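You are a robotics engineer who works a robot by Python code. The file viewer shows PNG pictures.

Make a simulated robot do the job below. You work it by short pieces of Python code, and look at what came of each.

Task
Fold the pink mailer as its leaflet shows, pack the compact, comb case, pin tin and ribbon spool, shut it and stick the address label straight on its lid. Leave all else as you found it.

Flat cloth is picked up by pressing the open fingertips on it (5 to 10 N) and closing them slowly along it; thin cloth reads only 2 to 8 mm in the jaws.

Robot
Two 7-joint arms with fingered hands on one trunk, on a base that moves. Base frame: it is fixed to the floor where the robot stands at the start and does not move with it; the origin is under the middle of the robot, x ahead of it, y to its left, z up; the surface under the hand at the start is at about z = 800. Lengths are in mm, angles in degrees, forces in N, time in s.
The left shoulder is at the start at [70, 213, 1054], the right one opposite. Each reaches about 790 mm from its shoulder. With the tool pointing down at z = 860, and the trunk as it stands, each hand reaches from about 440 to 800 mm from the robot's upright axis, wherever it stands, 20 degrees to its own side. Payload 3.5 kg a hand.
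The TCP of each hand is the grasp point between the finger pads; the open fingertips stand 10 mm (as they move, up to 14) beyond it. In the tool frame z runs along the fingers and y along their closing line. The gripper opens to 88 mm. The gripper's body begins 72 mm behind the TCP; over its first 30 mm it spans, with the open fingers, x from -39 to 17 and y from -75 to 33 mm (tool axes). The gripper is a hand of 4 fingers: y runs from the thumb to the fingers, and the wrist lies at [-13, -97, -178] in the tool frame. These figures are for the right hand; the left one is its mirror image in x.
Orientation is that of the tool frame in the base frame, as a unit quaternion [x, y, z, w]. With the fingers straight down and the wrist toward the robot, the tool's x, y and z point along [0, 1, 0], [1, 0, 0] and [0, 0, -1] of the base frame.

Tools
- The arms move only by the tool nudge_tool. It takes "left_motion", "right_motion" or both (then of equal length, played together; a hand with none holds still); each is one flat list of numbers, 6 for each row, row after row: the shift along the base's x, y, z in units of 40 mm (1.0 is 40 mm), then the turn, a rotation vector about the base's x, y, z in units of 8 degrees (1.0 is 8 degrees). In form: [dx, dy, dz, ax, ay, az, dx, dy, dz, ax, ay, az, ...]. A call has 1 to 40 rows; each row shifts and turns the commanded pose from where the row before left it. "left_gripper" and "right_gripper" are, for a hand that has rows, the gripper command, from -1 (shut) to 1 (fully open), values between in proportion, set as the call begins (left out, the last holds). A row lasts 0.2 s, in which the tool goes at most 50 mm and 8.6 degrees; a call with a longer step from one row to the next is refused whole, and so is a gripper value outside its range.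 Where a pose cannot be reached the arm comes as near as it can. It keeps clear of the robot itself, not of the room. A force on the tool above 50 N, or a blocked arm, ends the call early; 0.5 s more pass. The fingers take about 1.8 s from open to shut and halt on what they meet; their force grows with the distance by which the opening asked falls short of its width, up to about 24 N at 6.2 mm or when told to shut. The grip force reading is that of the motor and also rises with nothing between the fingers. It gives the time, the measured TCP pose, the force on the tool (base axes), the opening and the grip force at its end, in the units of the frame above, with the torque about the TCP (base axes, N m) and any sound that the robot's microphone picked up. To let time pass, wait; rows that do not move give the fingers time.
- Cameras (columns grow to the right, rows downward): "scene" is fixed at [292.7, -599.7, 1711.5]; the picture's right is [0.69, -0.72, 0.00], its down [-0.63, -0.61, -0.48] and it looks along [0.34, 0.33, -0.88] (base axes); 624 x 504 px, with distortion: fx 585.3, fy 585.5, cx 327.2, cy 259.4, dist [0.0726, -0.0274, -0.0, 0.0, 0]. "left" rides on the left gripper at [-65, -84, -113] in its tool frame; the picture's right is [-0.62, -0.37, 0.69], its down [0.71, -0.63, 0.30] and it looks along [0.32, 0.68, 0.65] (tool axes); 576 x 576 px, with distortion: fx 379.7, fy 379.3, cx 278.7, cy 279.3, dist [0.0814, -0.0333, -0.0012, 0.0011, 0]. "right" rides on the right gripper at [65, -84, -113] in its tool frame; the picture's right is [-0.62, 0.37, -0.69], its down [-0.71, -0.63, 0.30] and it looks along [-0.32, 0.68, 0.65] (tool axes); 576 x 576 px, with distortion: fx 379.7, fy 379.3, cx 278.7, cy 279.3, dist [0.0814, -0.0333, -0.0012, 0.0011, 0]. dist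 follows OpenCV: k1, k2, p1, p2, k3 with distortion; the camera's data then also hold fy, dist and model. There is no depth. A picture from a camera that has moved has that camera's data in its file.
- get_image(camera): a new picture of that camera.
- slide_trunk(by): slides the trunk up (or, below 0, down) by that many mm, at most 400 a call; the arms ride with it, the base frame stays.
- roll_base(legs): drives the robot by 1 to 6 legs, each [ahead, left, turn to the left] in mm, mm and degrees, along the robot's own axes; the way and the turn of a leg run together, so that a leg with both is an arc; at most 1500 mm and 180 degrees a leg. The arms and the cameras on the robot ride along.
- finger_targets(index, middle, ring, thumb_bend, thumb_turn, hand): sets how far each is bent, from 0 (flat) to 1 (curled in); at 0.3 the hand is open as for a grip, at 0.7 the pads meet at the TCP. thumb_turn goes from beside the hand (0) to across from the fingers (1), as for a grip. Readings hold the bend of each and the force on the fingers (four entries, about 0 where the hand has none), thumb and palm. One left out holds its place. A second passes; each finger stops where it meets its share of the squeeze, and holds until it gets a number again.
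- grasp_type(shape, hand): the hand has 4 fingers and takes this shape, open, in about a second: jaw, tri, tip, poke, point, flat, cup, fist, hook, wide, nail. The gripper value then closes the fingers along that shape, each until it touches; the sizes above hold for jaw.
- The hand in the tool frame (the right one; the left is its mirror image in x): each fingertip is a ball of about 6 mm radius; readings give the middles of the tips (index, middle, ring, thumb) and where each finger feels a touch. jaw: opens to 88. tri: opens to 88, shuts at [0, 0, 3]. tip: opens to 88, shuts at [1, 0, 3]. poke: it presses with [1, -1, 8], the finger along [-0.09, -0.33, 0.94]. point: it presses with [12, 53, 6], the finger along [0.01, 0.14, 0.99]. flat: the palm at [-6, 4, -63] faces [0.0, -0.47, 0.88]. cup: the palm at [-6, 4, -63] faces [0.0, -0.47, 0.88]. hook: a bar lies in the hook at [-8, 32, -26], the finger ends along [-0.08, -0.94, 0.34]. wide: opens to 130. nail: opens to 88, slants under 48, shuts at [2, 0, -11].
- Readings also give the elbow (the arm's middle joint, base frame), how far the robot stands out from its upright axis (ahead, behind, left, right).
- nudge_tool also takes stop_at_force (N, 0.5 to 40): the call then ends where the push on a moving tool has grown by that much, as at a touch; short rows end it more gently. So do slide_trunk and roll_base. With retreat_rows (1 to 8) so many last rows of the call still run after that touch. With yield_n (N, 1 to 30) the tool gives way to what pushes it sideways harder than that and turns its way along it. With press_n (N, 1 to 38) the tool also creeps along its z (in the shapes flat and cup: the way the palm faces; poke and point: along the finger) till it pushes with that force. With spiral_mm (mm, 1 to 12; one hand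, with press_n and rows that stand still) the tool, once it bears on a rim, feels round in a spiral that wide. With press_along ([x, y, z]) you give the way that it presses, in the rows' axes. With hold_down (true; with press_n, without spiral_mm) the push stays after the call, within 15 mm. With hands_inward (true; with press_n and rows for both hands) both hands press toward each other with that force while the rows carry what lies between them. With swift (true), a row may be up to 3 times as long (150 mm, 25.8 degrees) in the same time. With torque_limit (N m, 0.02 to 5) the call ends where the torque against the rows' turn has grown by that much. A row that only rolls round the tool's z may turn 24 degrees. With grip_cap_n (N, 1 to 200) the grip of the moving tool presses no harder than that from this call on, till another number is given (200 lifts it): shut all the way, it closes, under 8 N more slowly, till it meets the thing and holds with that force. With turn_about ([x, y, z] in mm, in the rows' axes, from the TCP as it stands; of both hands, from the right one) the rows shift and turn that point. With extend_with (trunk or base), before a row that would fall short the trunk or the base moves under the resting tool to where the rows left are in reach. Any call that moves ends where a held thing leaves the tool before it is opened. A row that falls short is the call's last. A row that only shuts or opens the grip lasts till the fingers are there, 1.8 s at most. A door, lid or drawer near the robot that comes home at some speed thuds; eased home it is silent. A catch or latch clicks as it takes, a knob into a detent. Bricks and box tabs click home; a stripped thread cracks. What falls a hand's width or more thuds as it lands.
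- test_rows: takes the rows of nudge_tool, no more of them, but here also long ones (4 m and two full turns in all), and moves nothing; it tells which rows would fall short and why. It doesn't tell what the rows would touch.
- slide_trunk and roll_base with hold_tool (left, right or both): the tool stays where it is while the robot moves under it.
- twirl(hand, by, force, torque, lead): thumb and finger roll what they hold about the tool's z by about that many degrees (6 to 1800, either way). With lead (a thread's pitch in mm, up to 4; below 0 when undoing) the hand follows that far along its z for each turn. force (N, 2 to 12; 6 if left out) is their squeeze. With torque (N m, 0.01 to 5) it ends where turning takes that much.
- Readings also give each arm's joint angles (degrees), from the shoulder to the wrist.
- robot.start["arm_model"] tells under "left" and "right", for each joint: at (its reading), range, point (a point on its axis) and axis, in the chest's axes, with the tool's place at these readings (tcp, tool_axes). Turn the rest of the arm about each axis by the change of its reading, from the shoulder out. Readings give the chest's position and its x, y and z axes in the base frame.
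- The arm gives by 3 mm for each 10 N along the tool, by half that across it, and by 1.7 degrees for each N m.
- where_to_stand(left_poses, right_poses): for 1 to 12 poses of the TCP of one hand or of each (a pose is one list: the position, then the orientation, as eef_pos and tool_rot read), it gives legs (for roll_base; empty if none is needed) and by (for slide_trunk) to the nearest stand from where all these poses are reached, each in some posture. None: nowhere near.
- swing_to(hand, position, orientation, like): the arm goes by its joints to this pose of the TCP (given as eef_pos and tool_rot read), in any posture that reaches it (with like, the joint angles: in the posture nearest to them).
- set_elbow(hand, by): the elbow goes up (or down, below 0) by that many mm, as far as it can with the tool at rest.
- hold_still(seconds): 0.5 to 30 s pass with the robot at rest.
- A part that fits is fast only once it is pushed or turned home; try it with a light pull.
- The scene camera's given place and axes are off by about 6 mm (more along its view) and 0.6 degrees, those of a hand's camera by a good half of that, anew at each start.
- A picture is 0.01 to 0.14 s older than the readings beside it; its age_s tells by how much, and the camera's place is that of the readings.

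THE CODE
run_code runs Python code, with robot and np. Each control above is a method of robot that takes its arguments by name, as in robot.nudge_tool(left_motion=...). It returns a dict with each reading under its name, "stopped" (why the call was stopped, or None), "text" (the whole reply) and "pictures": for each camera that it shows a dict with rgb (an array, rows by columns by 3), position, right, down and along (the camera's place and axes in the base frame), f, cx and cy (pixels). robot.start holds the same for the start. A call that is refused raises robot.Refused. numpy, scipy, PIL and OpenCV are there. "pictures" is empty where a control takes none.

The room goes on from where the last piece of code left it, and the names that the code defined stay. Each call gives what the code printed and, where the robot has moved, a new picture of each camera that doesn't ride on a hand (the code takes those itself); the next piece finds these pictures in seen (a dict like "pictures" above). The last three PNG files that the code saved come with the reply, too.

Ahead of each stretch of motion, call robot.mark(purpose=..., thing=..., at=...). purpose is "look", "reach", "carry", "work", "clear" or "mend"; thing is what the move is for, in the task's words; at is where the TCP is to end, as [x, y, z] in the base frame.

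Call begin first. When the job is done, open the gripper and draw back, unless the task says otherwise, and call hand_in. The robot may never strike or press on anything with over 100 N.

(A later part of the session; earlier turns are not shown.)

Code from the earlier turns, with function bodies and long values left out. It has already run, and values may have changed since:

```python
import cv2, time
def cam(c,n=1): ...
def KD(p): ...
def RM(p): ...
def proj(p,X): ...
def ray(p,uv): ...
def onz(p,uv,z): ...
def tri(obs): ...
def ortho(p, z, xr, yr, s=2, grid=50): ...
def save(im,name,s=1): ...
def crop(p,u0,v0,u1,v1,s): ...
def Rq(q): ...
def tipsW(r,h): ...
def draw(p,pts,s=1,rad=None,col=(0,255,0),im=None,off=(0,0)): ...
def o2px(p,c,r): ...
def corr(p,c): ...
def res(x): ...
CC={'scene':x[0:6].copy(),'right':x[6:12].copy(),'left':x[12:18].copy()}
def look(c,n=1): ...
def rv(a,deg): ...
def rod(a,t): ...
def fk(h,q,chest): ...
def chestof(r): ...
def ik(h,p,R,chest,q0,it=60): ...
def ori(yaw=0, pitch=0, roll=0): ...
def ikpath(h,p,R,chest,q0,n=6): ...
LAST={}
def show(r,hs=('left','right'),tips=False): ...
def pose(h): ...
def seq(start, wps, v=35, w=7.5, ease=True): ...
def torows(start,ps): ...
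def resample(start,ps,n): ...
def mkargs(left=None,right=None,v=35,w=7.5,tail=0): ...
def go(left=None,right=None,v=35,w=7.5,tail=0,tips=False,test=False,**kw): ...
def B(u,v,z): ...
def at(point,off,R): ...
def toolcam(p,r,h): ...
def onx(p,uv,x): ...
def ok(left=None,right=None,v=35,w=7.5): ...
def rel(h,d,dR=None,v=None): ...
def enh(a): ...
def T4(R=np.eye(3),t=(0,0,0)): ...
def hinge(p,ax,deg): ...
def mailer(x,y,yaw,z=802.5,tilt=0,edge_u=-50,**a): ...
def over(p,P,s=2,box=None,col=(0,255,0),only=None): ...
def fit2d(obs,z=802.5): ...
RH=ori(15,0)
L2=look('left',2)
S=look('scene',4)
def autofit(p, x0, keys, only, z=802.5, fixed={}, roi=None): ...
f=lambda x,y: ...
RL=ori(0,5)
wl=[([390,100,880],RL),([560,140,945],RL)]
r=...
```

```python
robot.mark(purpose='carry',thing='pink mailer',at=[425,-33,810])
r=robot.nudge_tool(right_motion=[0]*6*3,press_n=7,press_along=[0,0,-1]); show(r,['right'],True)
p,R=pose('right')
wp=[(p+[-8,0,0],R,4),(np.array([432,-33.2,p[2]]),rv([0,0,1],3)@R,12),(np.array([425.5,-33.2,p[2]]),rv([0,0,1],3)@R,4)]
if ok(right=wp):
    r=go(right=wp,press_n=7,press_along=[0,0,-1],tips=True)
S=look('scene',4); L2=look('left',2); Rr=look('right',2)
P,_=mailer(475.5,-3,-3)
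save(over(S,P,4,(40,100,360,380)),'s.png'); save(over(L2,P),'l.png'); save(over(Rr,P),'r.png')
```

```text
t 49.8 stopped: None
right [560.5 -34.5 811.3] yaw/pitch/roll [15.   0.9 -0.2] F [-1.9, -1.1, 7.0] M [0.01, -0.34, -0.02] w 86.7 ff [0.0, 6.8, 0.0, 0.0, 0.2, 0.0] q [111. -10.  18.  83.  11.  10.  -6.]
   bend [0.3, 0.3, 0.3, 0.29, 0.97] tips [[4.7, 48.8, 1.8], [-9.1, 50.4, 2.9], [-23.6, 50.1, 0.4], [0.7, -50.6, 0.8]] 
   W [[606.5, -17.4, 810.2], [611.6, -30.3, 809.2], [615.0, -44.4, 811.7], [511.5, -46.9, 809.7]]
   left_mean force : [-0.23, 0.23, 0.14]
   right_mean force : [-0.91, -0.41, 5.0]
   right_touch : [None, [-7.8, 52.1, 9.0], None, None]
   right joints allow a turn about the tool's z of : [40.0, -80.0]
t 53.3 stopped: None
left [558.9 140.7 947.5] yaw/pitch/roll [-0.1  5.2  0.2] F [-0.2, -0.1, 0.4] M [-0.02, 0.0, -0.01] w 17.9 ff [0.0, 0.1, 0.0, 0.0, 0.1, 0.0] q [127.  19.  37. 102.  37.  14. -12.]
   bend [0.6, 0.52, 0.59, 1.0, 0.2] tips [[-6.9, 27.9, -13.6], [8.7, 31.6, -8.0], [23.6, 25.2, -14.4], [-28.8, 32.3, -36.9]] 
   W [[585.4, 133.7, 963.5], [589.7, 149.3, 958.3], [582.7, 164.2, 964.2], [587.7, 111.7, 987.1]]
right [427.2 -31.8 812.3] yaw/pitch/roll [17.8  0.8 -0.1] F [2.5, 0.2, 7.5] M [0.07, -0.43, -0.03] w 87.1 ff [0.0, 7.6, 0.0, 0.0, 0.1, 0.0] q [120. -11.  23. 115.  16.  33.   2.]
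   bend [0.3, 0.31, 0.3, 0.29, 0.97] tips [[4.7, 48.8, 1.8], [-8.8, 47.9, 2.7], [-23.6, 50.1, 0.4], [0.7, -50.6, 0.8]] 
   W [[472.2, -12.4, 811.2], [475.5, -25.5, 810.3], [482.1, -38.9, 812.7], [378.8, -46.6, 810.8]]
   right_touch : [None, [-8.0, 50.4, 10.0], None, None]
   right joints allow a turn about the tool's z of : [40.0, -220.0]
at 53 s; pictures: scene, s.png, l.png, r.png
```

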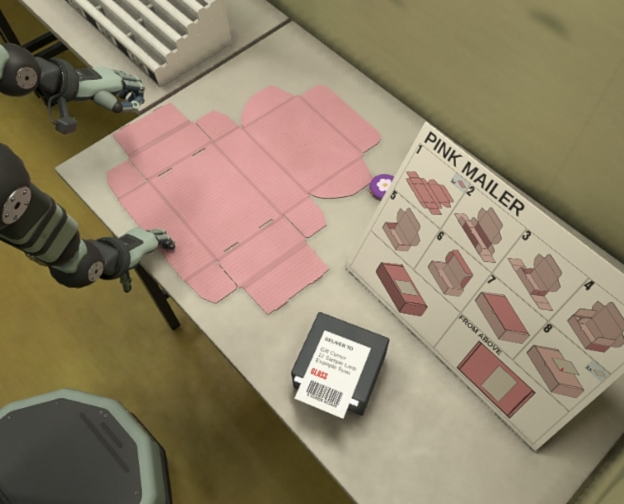

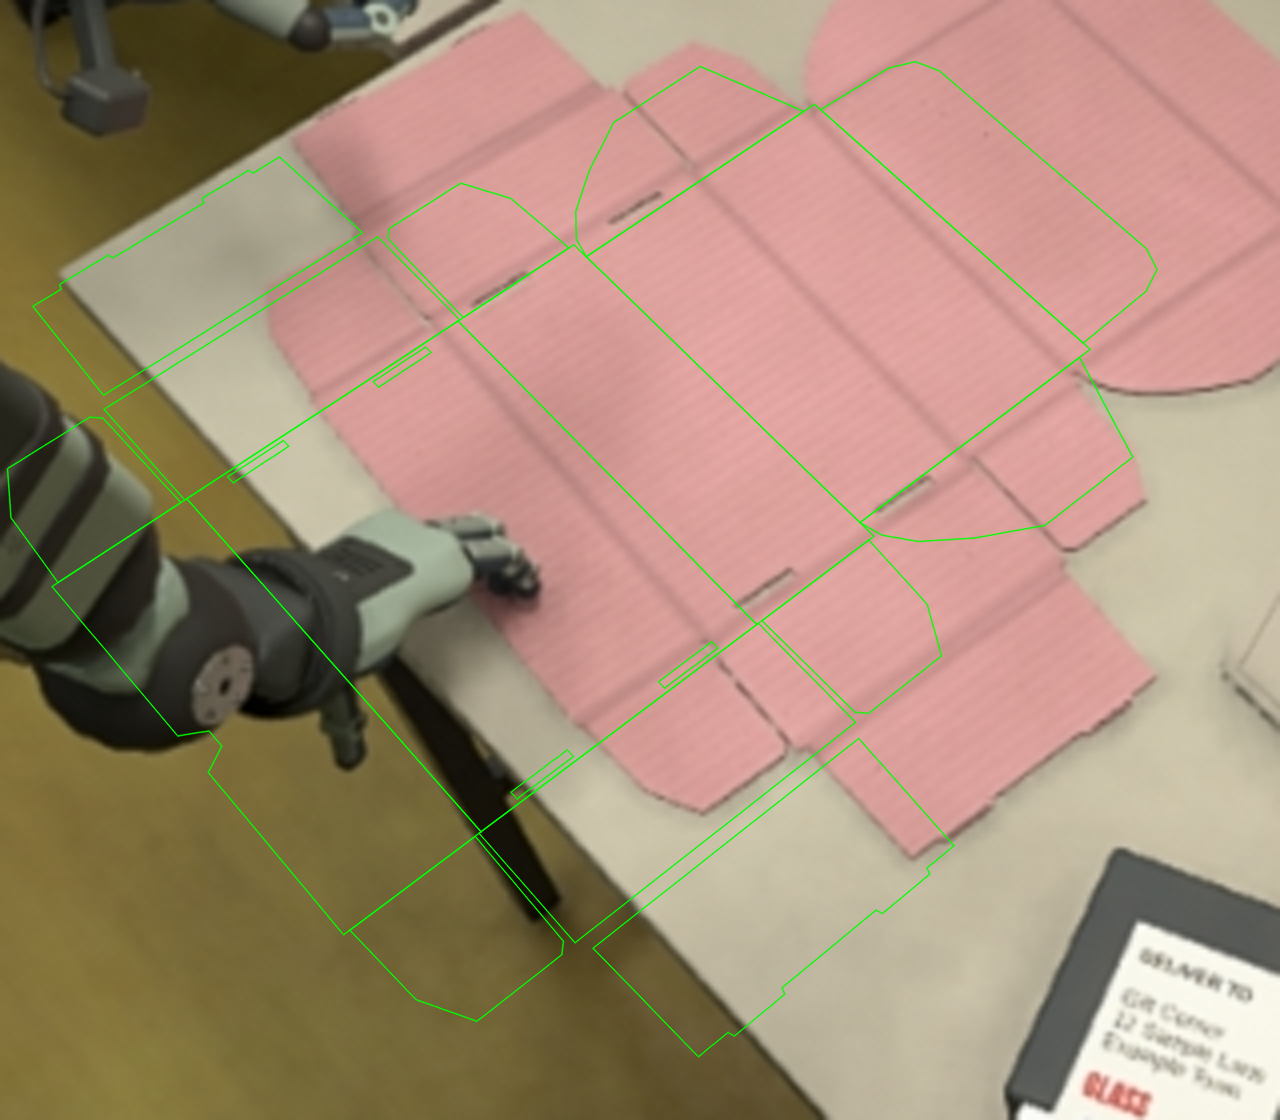

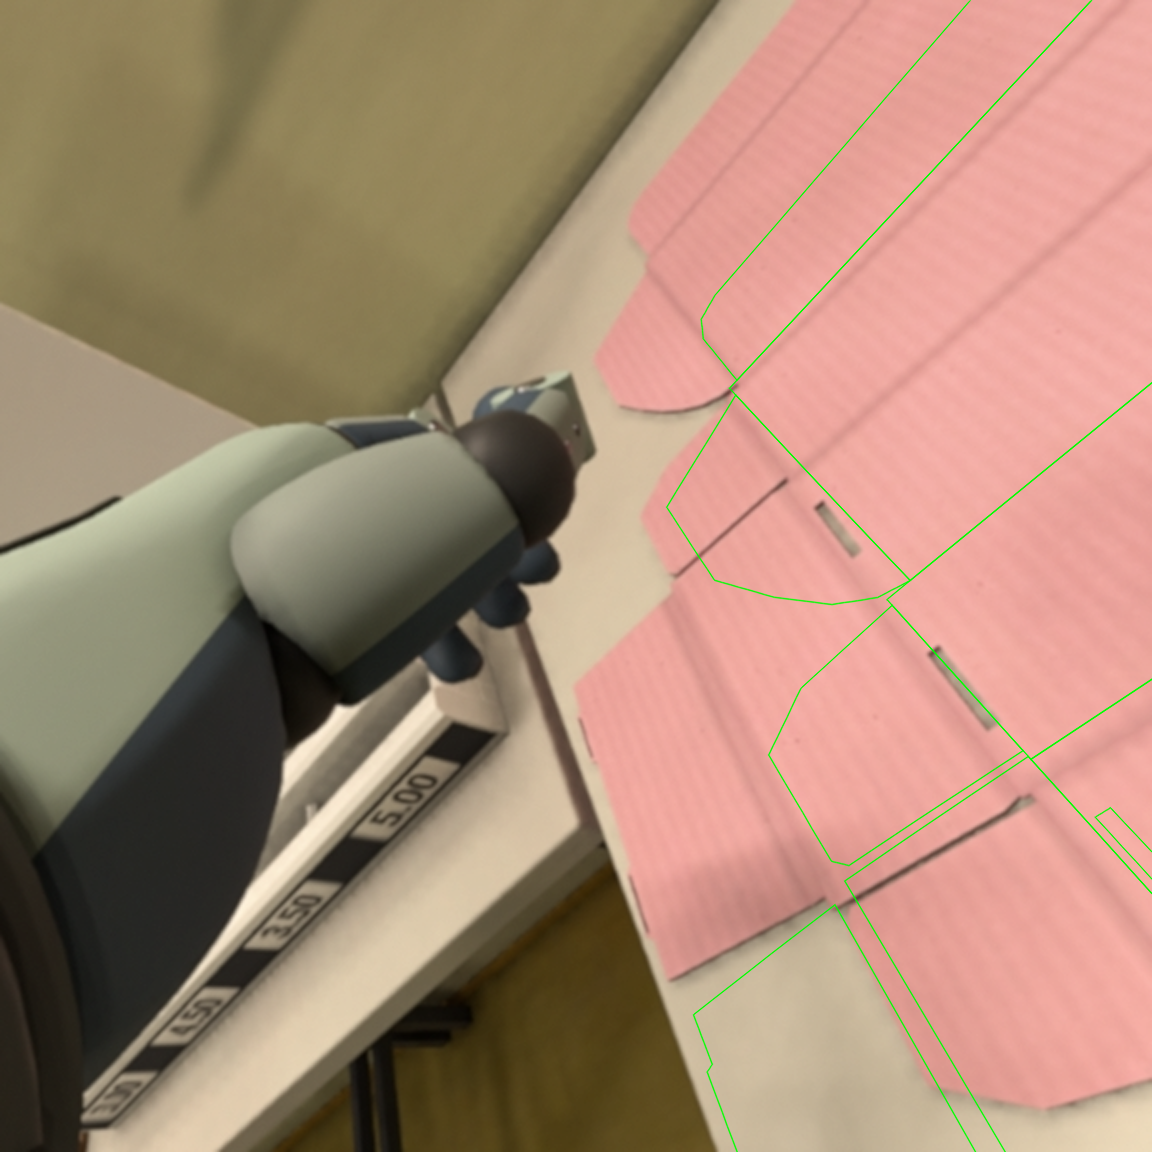

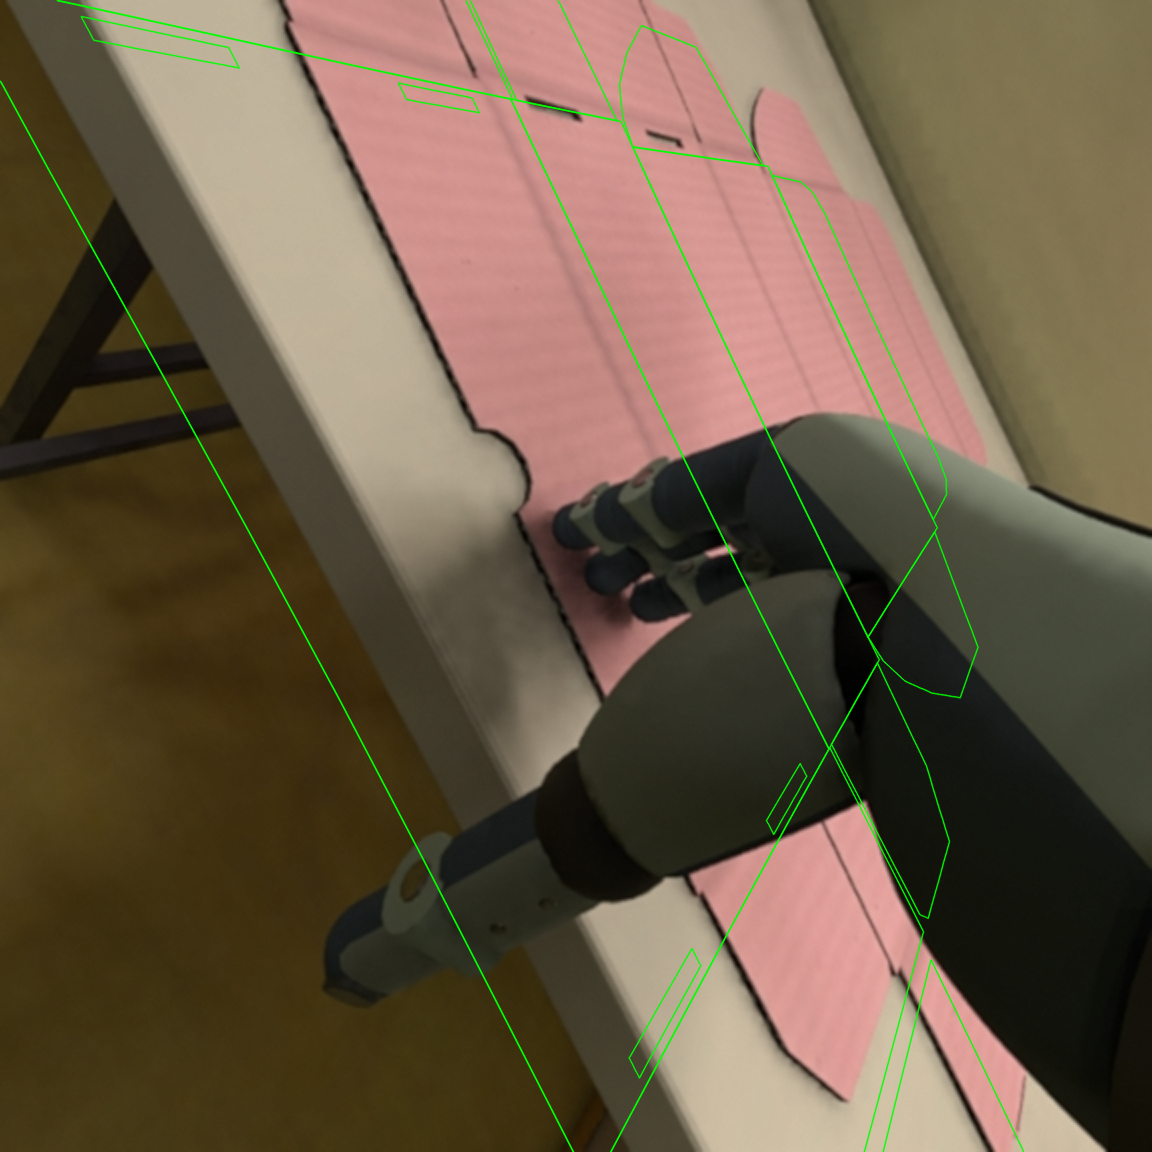

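```python
f=lambda x,y:(x/4+40-.5,y/4+100-.5)
BC,BT=fit2d([((-68,-256),S,f(912,857)),((68,-256),S,f(1156,678)),((68,256),S,f(523,12)),((-68,256),S,f(292,141)),((-124,-182.5),S,f(703,812)),((39,-109.5),S,f(905,494)),((39,109.5),S,f(636,208)),((-39,109.5),S,f(499,289)),((-39,-109.5),S,f(765,587))])
robot.mark(purpose='mend',thing='pink mailer',at=list(B(-32,-25,800)))
RH=ori(8,0)
r=go(right=[rel('right',[15,0,16],v=12),(B(-32,-25,822),RH)],v=35)
r=robot.grasp_type(shape='wide',hand='right')
r=robot.finger_targets(thumb_bend=0.25,thumb_turn=1.0,hand='left'); show(r,tips=True)
```

```text
center [608.46  -6.28] yaw -6.022855731948755 res [0.27 1.28 2.58 2.8  1.07 1.53 0.5  1.03 2.1 ]
t 55.6 stopped: None
left [559.3 140.8 947.3] yaw/pitch/roll [-0.1  5.2  0.2] F [0.7, 0.3, 0.1] M [0.01, 0.0, 0.02] w 17.9 ff [0.0, 0.0, 0.0, 0.1, 0.1, 0.1] q [127.  19.  37. 102.  37.  14. -12.]
right [572.8 -28.8 818.1] yaw/pitch/roll [ 8.4 -1.   0.2] F [-0.8, 0.1, -0.2] M [0.0, 0.02, 0.05] w 87.9 ff [0.0, 0.1, 0.0, 0.0, 0.1, 0.1] q [110. -11.  20.  78.  17.   5.  -0.]
   right joints allow a turn about the tool's z of : [30.0, -80.0]
t 57.8 stopped: None
left [559.2 140.8 947.3] yaw/pitch/roll [-0.1  5.2  0.2] F [0.0, -0.1, 0.7] M [-0.02, 0.02, 0.05] w 82.8 ff [0.0, 0.0, 0.0, 0.0, 0.0, 0.0] q [127.  19.  37. 102.  37.  14. -12.]
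   bend [0.6, 0.52, 0.59, 0.33, 0.37] tips [[-6.9, 27.9, -13.6], [8.7, 31.6, -8.0], [23.6, 25.2, -14.4], [-71.2, -45.7, -28.1]] 
   W [[585.7, 133.8, 963.3], [590.0, 149.4, 958.1], [583.0, 164.3, 964.0], [511.1, 69.6, 970.9]]
right [572.6 -28.9 818. ] yaw/pitch/roll [ 8.4 -1.   0.2] F [0.9, 0.5, -0.3] M [-0.01, 0.01, 0.02] w 129.6 ff [0.1, 0.1, 0.0, 0.0, 0.0, 0.0] q [110. -11.  20.  78.  17.   5.  -0.]
   bend [0.13, 0.15, 0.12, 0.0, 1.0] tips [[5.7, 70.2, -11.9], [-9.4, 70.7, -10.5], [-23.6, 70.5, -14.3], [0.3, -71.4, -13.4]] 
   W [[641.4, -13.0, 828.6], [644.1, -27.8, 827.2], [646.1, -41.9, 830.9], [502.2, -39.1, 832.7]]
   left_mean force : [-0.02, -0.04, -0.1]
   right_mean force : [0.15, 0.03, -0.09]
at 58 s; pictures: scene
```

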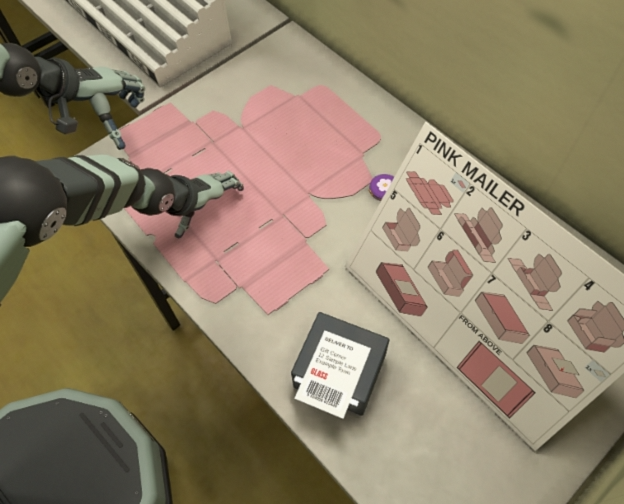

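```python
RH=ori(8,1.3)
robot.mark(purpose='carry',thing='pink mailer',at=[443,-29,797])
r=go(right=[(B(-32,-25,799),RH)],v=7)
r=robot.nudge_tool(right_motion=[0]*6*4,press_n=7,press_along=[0,0,-1]); show(r,tips=True)
A=cam('left')
r=go(right=[rel('right',[-20,0,0])],v=5,press_n=7,press_along=[0,0,-1],tips=True)
Bq=cam('left')
save(np.hstack([ortho(corr(A,CC['left']),803,(560,800),(40,280),3),ortho(corr(Bq,CC['left']),803,(560,800),(40,280),3)]),'l.png')
```

```text
t 58.9 stopped: None
left [559.2 140.7 947.3] yaw/pitch/roll [-0.1  5.2  0.2] F [0.0, 0.1, -0.5] M [0.02, 0.0, 0.0] w 71.1 ff [0.0, 0.0, 0.0, 0.0, 0.0, 0.1] q [127.  19.  37. 102.  37.  14. -12.]
right [574.1 -28.3 799.3] yaw/pitch/roll [7.9 1.2 0.2] F [-0.6, -0.4, 0.1] M [-0.03, -0.01, 0.02] w 129.6 ff [0.0, 0.0, 0.0, 0.1, 0.1, 0.0] q [107. -12.  19.  77.  17.   9.   1.]
   right joints allow a turn about the tool's z of : [30.0, -80.0]
t 59.9 stopped: None
left [558.8 140.9 947.5] yaw/pitch/roll [-0.1  5.2  0.2] F [0.6, 0.1, -0.5] M [0.02, -0.04, -0.02] w 67.6 ff [0.0, 0.0, 0.1, 0.0, 0.0, 0.0] q [127.  19.  37. 102.  37.  14. -12.]
   bend [0.6, 0.52, 0.59, 0.34, 0.97] tips [[-6.9, 27.9, -13.6], [8.7, 31.6, -8.0], [23.6, 25.2, -14.4], [-1.2, -53.9, 0.1]] 
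   W [[585.3, 133.9, 963.5], [589.6, 149.5, 958.3], [582.6, 164.4, 964.2], [505.1, 139.8, 942.5]]
right [575.7 -28.6 795.2] yaw/pitch/roll [7.8 1.1 0.2] F [0.3, 0.1, 5.1] M [-0.03, 0.24, 0.01] w 129.6 ff [0.1, 1.6, 0.0, 0.0, 4.6, 0.0] q [106. -12.  19.  76.  17.   9.   0.]
   bend [0.13, 0.15, 0.12, 0.0, 1.0] tips [[5.7, 70.2, -11.9], [-8.4, 70.6, -12.8], [-23.6, 70.5, -14.3], [0.3, -71.4, -13.4]] 
   W [[644.3, -13.5, 808.4], [646.5, -27.4, 809.3], [648.5, -42.5, 810.7], [504.7, -38.1, 807.3]]
   left_mean force : [-0.19, 0.0, 0.03]
   right_mean force : [-0.07, -0.26, 3.19]
   right_touch : [None, [-9.5, 74.0, -6.2], None, [-0.4, -71.2, -8.8]]
   right joints allow a turn about the tool's z of : [30.0, -80.0]
t 61.2 stopped: None
left [559.1 140.8 947.4] yaw/pitch/roll [-0.1  5.2  0.2] F [-0.7, -0.9, 0.1] M [0.02, 0.0, -0.01] w 67.6 ff [0.0, 0.1, 0.1, 0.0, 0.1, 0.0] q [127.  19.  37. 102.  37.  14. -12.]
   bend [0.6, 0.52, 0.59, 0.34, 0.97] tips [[-6.9, 27.9, -13.6], [8.7, 31.6, -8.0], [23.6, 25.2, -14.4], [0.9, -54.2, -0.2]] 
   W [[585.6, 133.8, 963.4], [589.9, 149.4, 958.2], [582.9, 164.3, 964.1], [505.1, 141.8, 942.7]]
right [555.6 -26.9 796.4] yaw/pitch/roll [7.9 1.1 0. ] F [2.7, 0.3, 7.2] M [-0.05, 0.29, 0.02] w 129.6 ff [0.0, 1.4, 0.1, 0.0, 5.2, 0.0] q [108. -12.  20.  82.  18.  12.   2.]
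   bend [0.13, 0.15, 0.12, 0.0, 1.0] tips [[5.7, 70.2, -11.9], [-8.6, 72.0, -12.9], [-23.6, 70.5, -14.3], [0.3, -71.4, -13.4]] 
   W [[624.1, -11.7, 809.6], [627.9, -25.6, 810.6], [628.4, -40.7, 812.0], [484.6, -36.4, 808.5]]
   right_touch : [None, [-9.3, 75.6, -6.1], None, [0.5, -70.2, -9.6]]
   right joints allow a turn about the tool's z of : [30.0, -90.0]
at 61 s; pictures: scene, l.png
```

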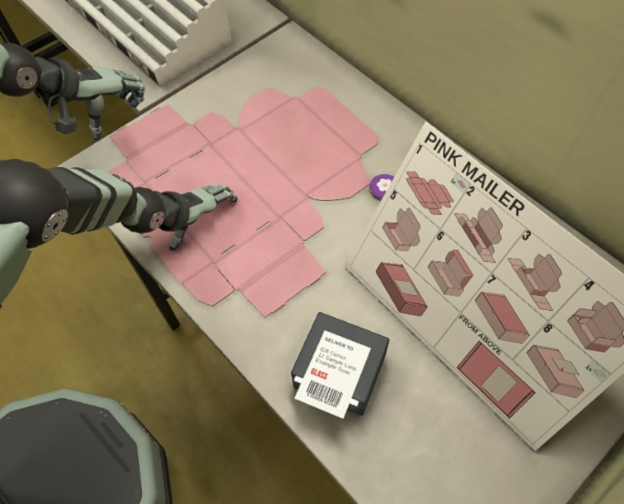

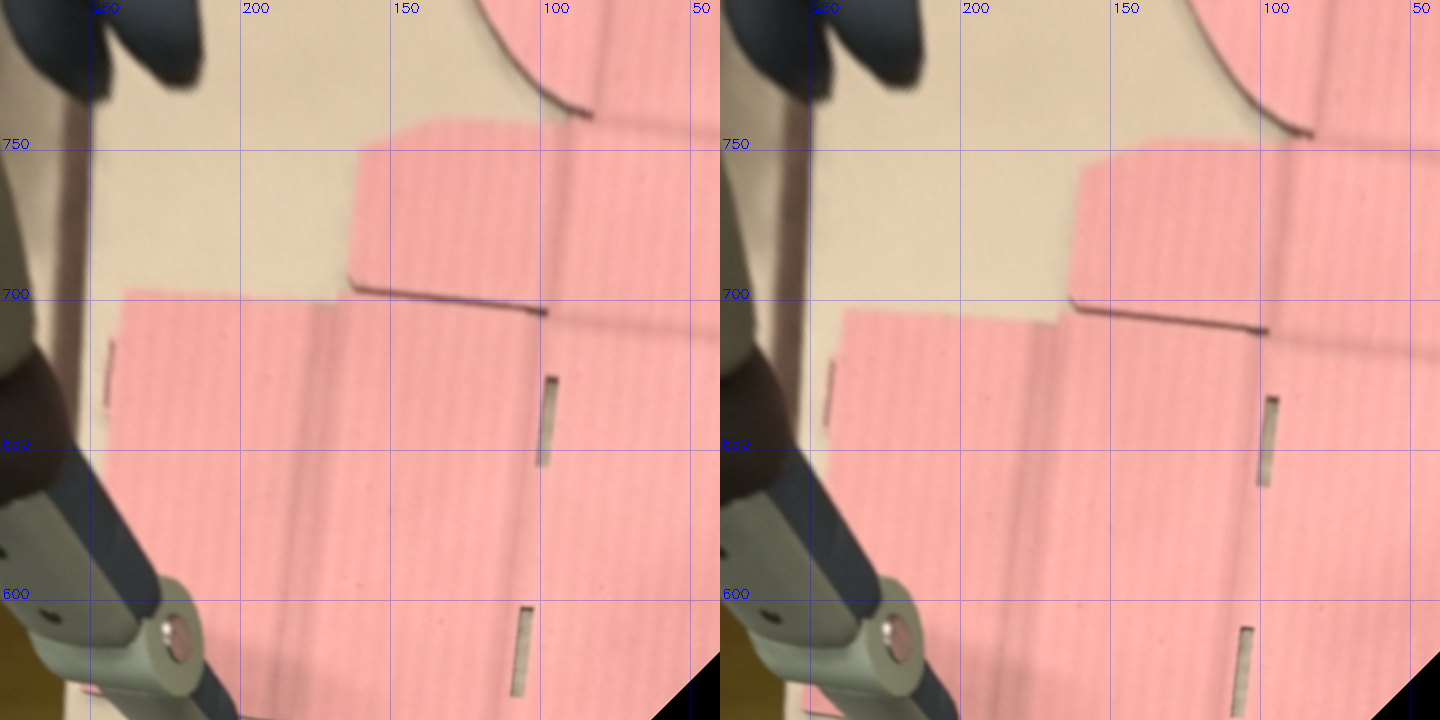

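```python
BC=np.array([601.6,-6.]); BT=-6.0
robot.mark(purpose='reach',thing='pink mailer',at=list(B(85,222,800)))
r=robot.finger_targets(thumb_bend=0.95,hand='left')
HOOKM=[8.7,31.6,-8.0]; WIDEM=[-9.4,70.7,-10.5]
RL=ori(0,0); RR=ori(0,-5)
pL=at(B(85,220,812),HOOKM,RL); pR=at(B(85,-220,812),WIDEM,RR)
wl=[(pL+[-10,0,40],RL),(pL,RL,15)]; wr=[rel('right',[0,-10,20],v=15),(pR+[0,10,20],RR),(pR,RR,10)]
print(pL,pR)
if ok(wl,wr):
    r=go(left=wl,right=wr,tips=True)
S=look('scene',3); L2=look('left',2); Rr=look('right',2)
P,_=mailer(*BC,BT)
save(over(S,P,4,(80,60,400,330)),'s.png'); save(over(L2,P),'l.png'); save(over(Rr,P),'r.png')
```

```text
[677.53 195.21 804.  ] [ 591.79 -224.28  807.7 ]
t 65.7 stopped: None
left [679.6 195.2 803.9] yaw/pitch/roll [-0.2  0.2 -0.3] F [0.1, 0.0, -0.7] M [0.01, 0.01, 0.02] w 18.1 ff [0.0, 0.0, 0.1, 0.0, 0.1, 0.0] q [ 93.   9.  30.  44.  19.  -9. -27.]
   bend [0.59, 0.52, 0.59, 0.95, 0.22] tips [[-6.0, 28.7, -14.5], [8.7, 31.6, -8.0], [23.6, 25.2, -14.4], [-37.9, 24.1, -23.4]] 
   W [[708.2, 189.2, 818.5], [711.2, 203.9, 811.9], [704.8, 218.8, 818.2], [703.5, 157.4, 827.6]]
right [ 590.1 -225.1  802.5] yaw/pitch/roll [ 0.1 -4.6 -0.2] F [-0.6, -0.6, 0.8] M [0.01, 0.04, -0.01] w 129.3 ff [0.0, 0.1, 0.0, 0.1, 0.0, 0.1] q [110.   8.   7.  78.   5.   1. -10.]
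   bend [0.13, 0.15, 0.12, 0.0, 1.0] tips [[5.7, 70.2, -11.9], [-8.8, 71.5, -11.2], [-23.6, 70.5, -14.3], [0.3, -71.4, -13.4]] 
   W [[661.0, -219.3, 808.7], [662.3, -233.8, 807.9], [661.6, -248.6, 811.2], [520.0, -224.8, 821.6]]
   left joints allow a turn about the tool's z of : [30.0, -30.0]
   right joints allow a turn about the tool's z of : [70.0, -70.0]
at 66 s; pictures: scene, s.png, l.png, r.png
```

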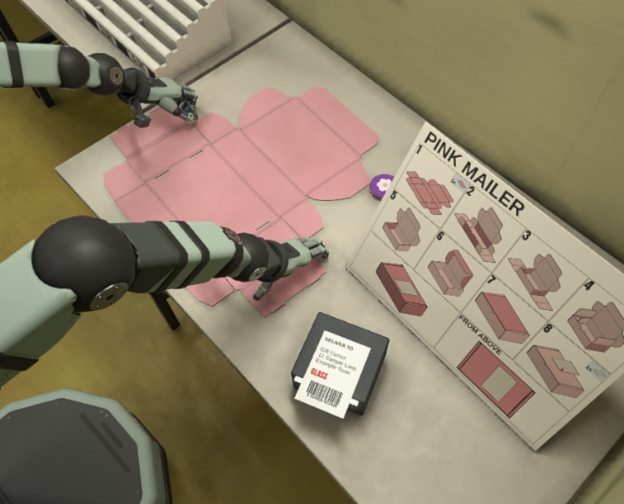

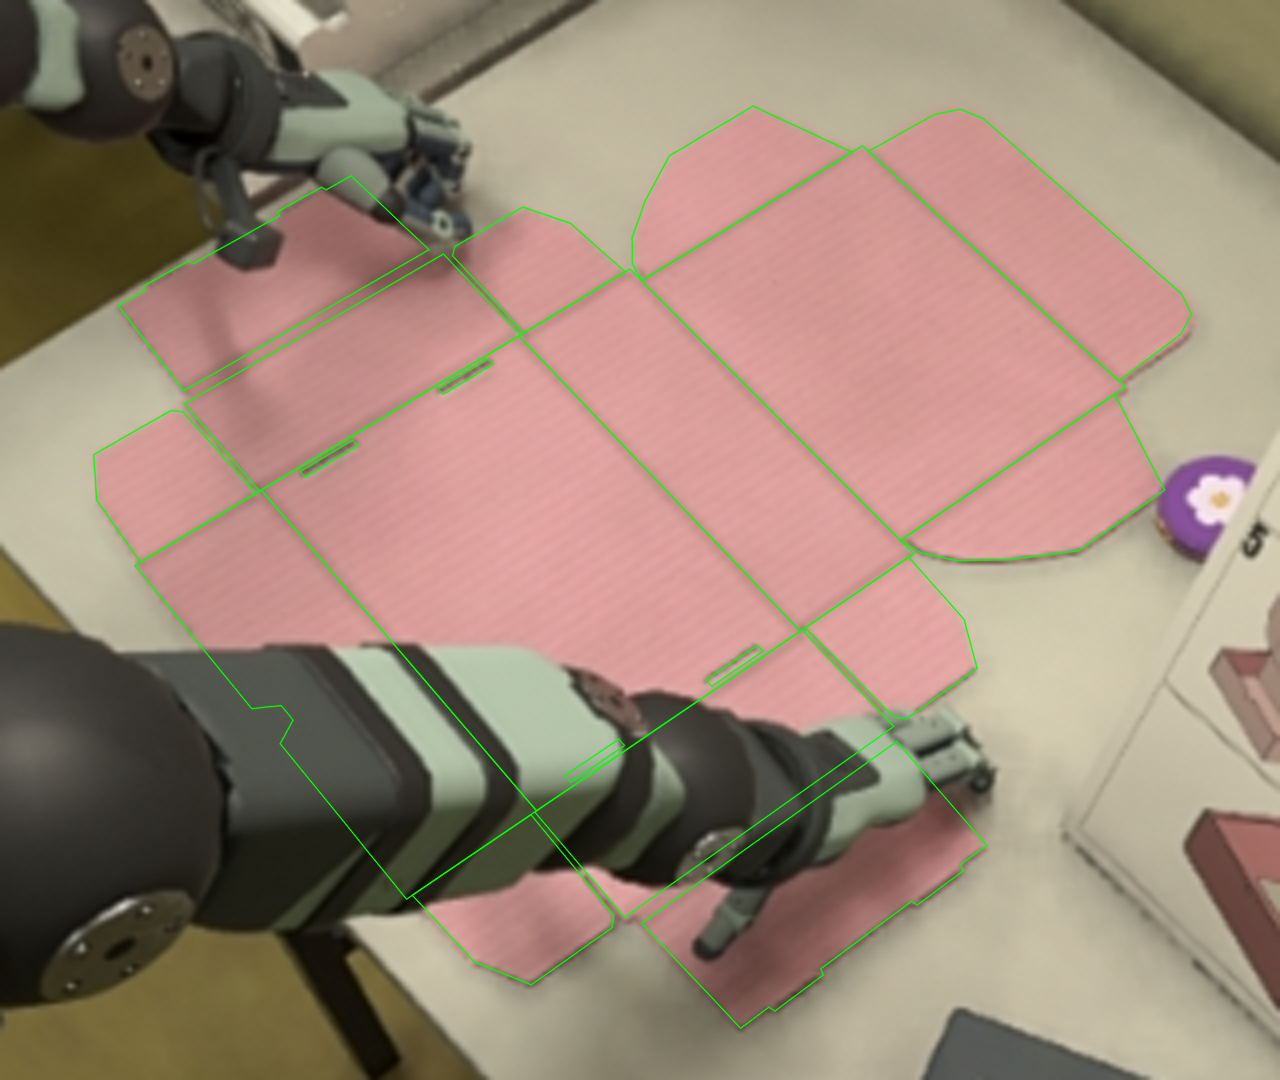

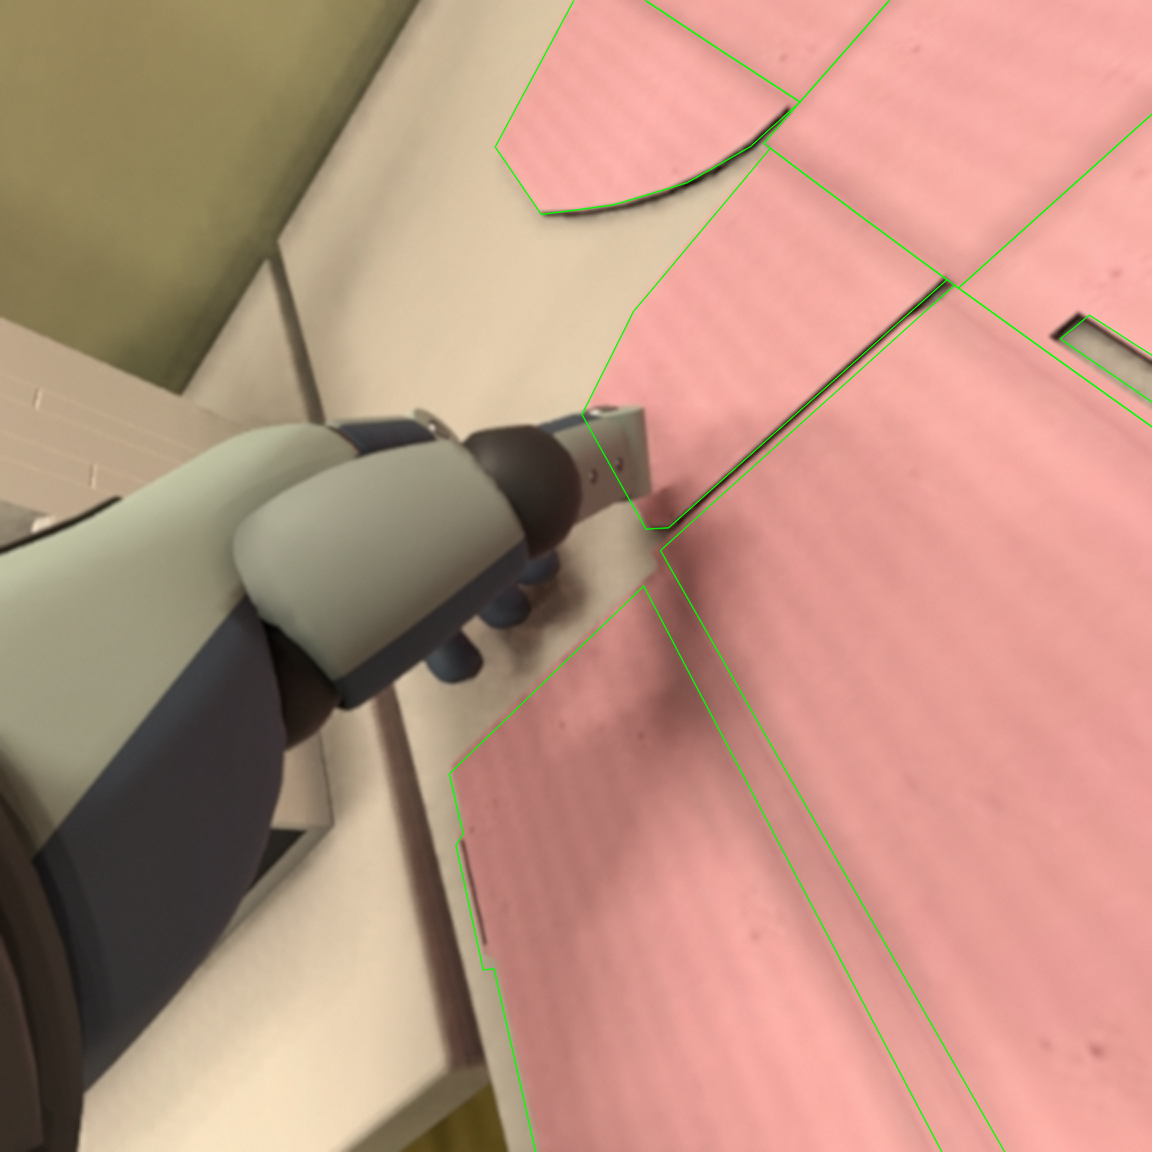

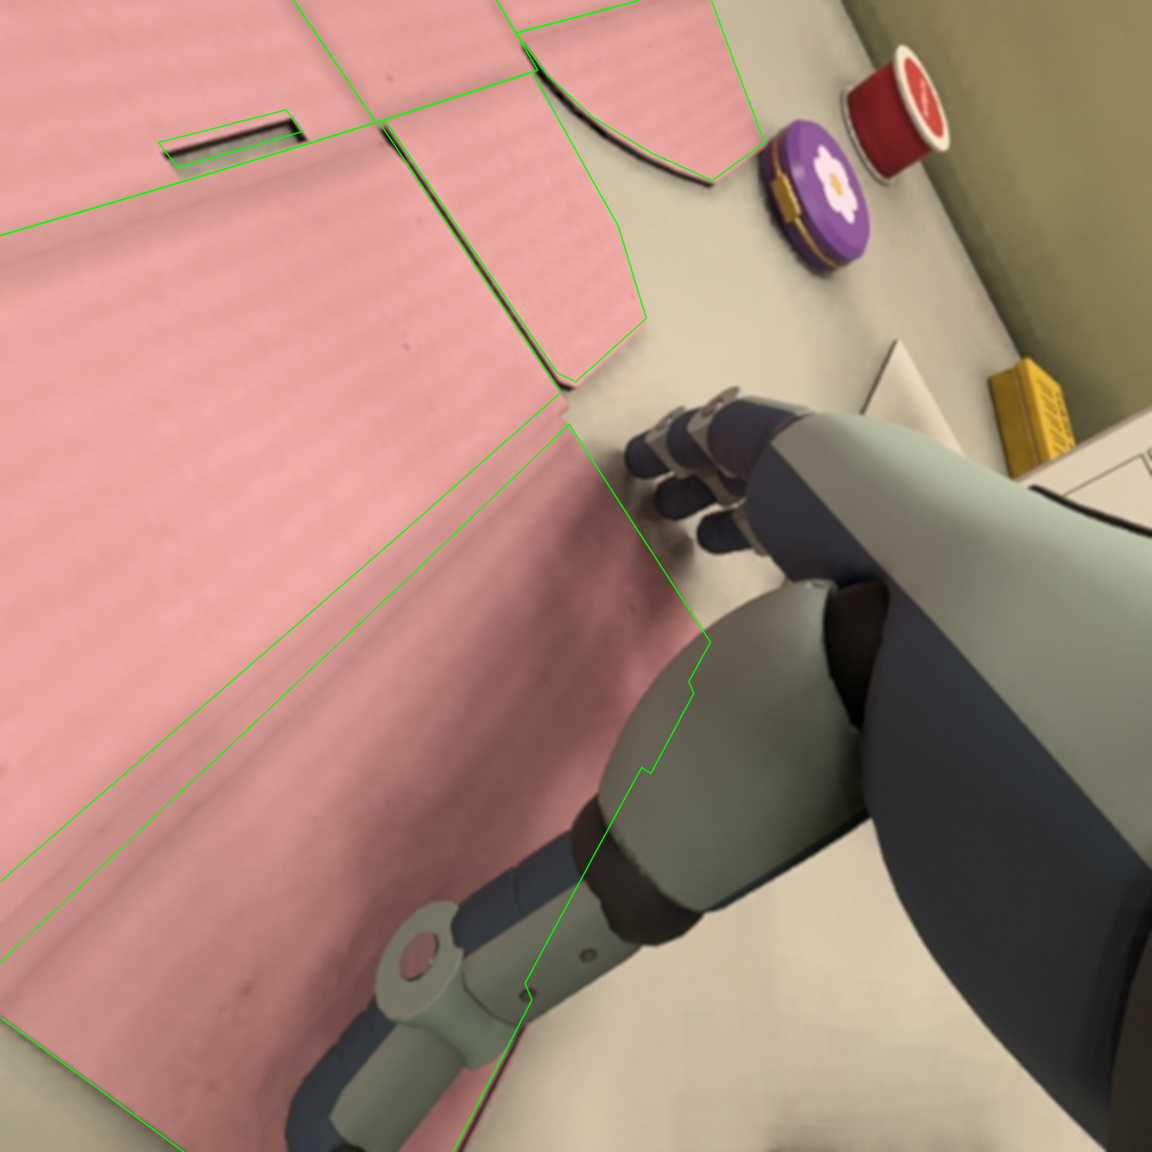

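```python
robot.mark(purpose='carry',thing='pink mailer',at=[529,200,799])
r=go(left=[rel('left',[-2,2,-4.5])],right=[rel('right',[-2,0,-1.5])],v=2,tail=2,press_n=1.5,press_along=[0,0,-1],tips=True)
tl,tr=tipsW(r,'left')[1],tipsW(r,'right')[1]
BC=np.array([476,-3.]); BT=-3.0
gl,gr=B(75,220,0),B(75,-226,0)
dl=np.r_[gl[:2]-tl[:2],0]; dr=np.r_[gr[:2]-tr[:2],0]; print(dl,dr)
wl=[rel('left',dl*0.12,v=6),rel('left',dl*0.93,v=14),rel('left',dl,v=5)]; wr=[rel('right',dr*0.12,v=6*dr[0]/dl[0]),rel('right',dr*0.93,v=14*dr[0]/dl[0]),rel('right',dr,v=5*dr[0]/dl[0])]
if ok(wl,wr): r=go(left=wl,right=wr,press_n=1.5,press_along=[0,0,-1],tips=True)
S=look('scene',3); L2=look('left',2); Rr=look('right',2)
P,_=mailer(*BC,BT)
save(over(S,P,4,(30,100,350,380)),'s.png'); save(over(L2,P),'l.png'); save(over(Rr,P),'r.png')
```

```text
t 67.2 stopped: None
left [676.2 197.  798.1] yaw/pitch/roll [-0.2  0.2 -0.4] F [1.5, 0.1, 1.5] M [-0.01, -0.05, -0.01] w 19.9 ff [0.0, 1.5, 0.0, 0.0, 0.1, 0.0] q [ 92.   9.  30.  44.  19.  -8. -27.]
   bend [0.59, 0.52, 0.59, 1.0, 0.2] tips [[-6.0, 28.7, -14.5], [8.7, 31.0, -9.4], [23.6, 25.2, -14.4], [-35.4, 29.9, -33.1]] 
   W [[704.8, 191.0, 812.8], [707.2, 205.7, 807.6], [701.4, 220.6, 812.4], [705.9, 161.8, 831.6]]
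right [ 586.3 -224.3  799.4] yaw/pitch/roll [ 0.1 -4.5 -0.2] F [0.2, -0.1, 0.8] M [-0.03, -0.08, 0.0] w 129.6 ff [0.0, 0.7, 0.0, 0.0, 0.0, 0.0] q [109.   8.   7.  79.   5.   2. -10.]
   bend [0.13, 0.15, 0.12, 0.0, 1.0] tips [[5.7, 70.2, -11.9], [-8.9, 71.9, -11.0], [-23.6, 70.5, -14.3], [0.3, -71.4, -13.4]] 
   W [[657.2, -218.5, 805.7], [658.9, -233.1, 804.7], [657.7, -247.8, 808.1], [516.2, -224.1, 818.4]]
   left_mean force : [-0.03, -0.32, 0.6]
   left_touch : [None, [9.6, 27.6, -3.3], None, None]
   right_mean force : [0.18, -0.12, 0.78]
   right_touch : [None, [-6.1, 74.3, -6.4], None, None]
   left joints allow a turn about the tool's z of : [30.0, -30.0]
   right joints allow a turn about the tool's z of : [70.0, -70.0]
[-144.77    7.09    0.  ] [-119.79    0.46    0.  ]
t 70.7 stopped: None
left [532.1 203.3 796.9] yaw/pitch/roll [-0.2  0.2 -0.3] F [0.3, -0.2, 1.1] M [0.04, 0.01, -0.01] w 19.9 ff [0.0, 1.0, 0.0, 0.0, 0.0, 0.1] q [110.  24.  26.  98.  19.  23. -22.]
   bend [0.59, 0.53, 0.59, 0.98, 0.2] tips [[-6.0, 28.7, -14.5], [8.7, 31.0, -9.4], [23.6, 25.2, -14.4], [-35.7, 28.8, -32.8]] 
   W [[560.7, 197.3, 811.5], [563.1, 212.0, 806.3], [557.3, 226.9, 811.2], [560.7, 167.7, 830.0]]
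right [ 467.2 -225.5  799.8] yaw/pitch/roll [ 0.3 -4.4 -0.3] F [1.5, -0.1, 2.9] M [0.01, -0.18, 0.02] w 130.0 ff [0.1, 1.9, 0.0, 0.0, 0.1, 0.0] q [119.  11.   4. 111.   4.  24. -10.]
   bend [0.13, 0.15, 0.12, 0.0, 1.0] tips [[5.5, 71.9, -13.2], [-8.7, 70.9, -11.2], [-23.6, 70.5, -14.3], [0.3, -71.4, -13.4]] 
   W [[539.9, -219.6, 807.4], [538.8, -233.8, 805.6], [538.7, -248.7, 808.8], [397.0, -225.4, 818.6]]
   left_touch : [None, [9.3, 27.4, -3.7], None, None]
   right_touch : [None, [-7.5, 73.8, -5.7], None, None]
   left joints allow a turn about the tool's z of : [120.0, -90.0]
   right joints allow a turn about the tool's z of : [240.0, -230.0]
at 71 s; pictures: scene, s.png, l.png, r.png
```

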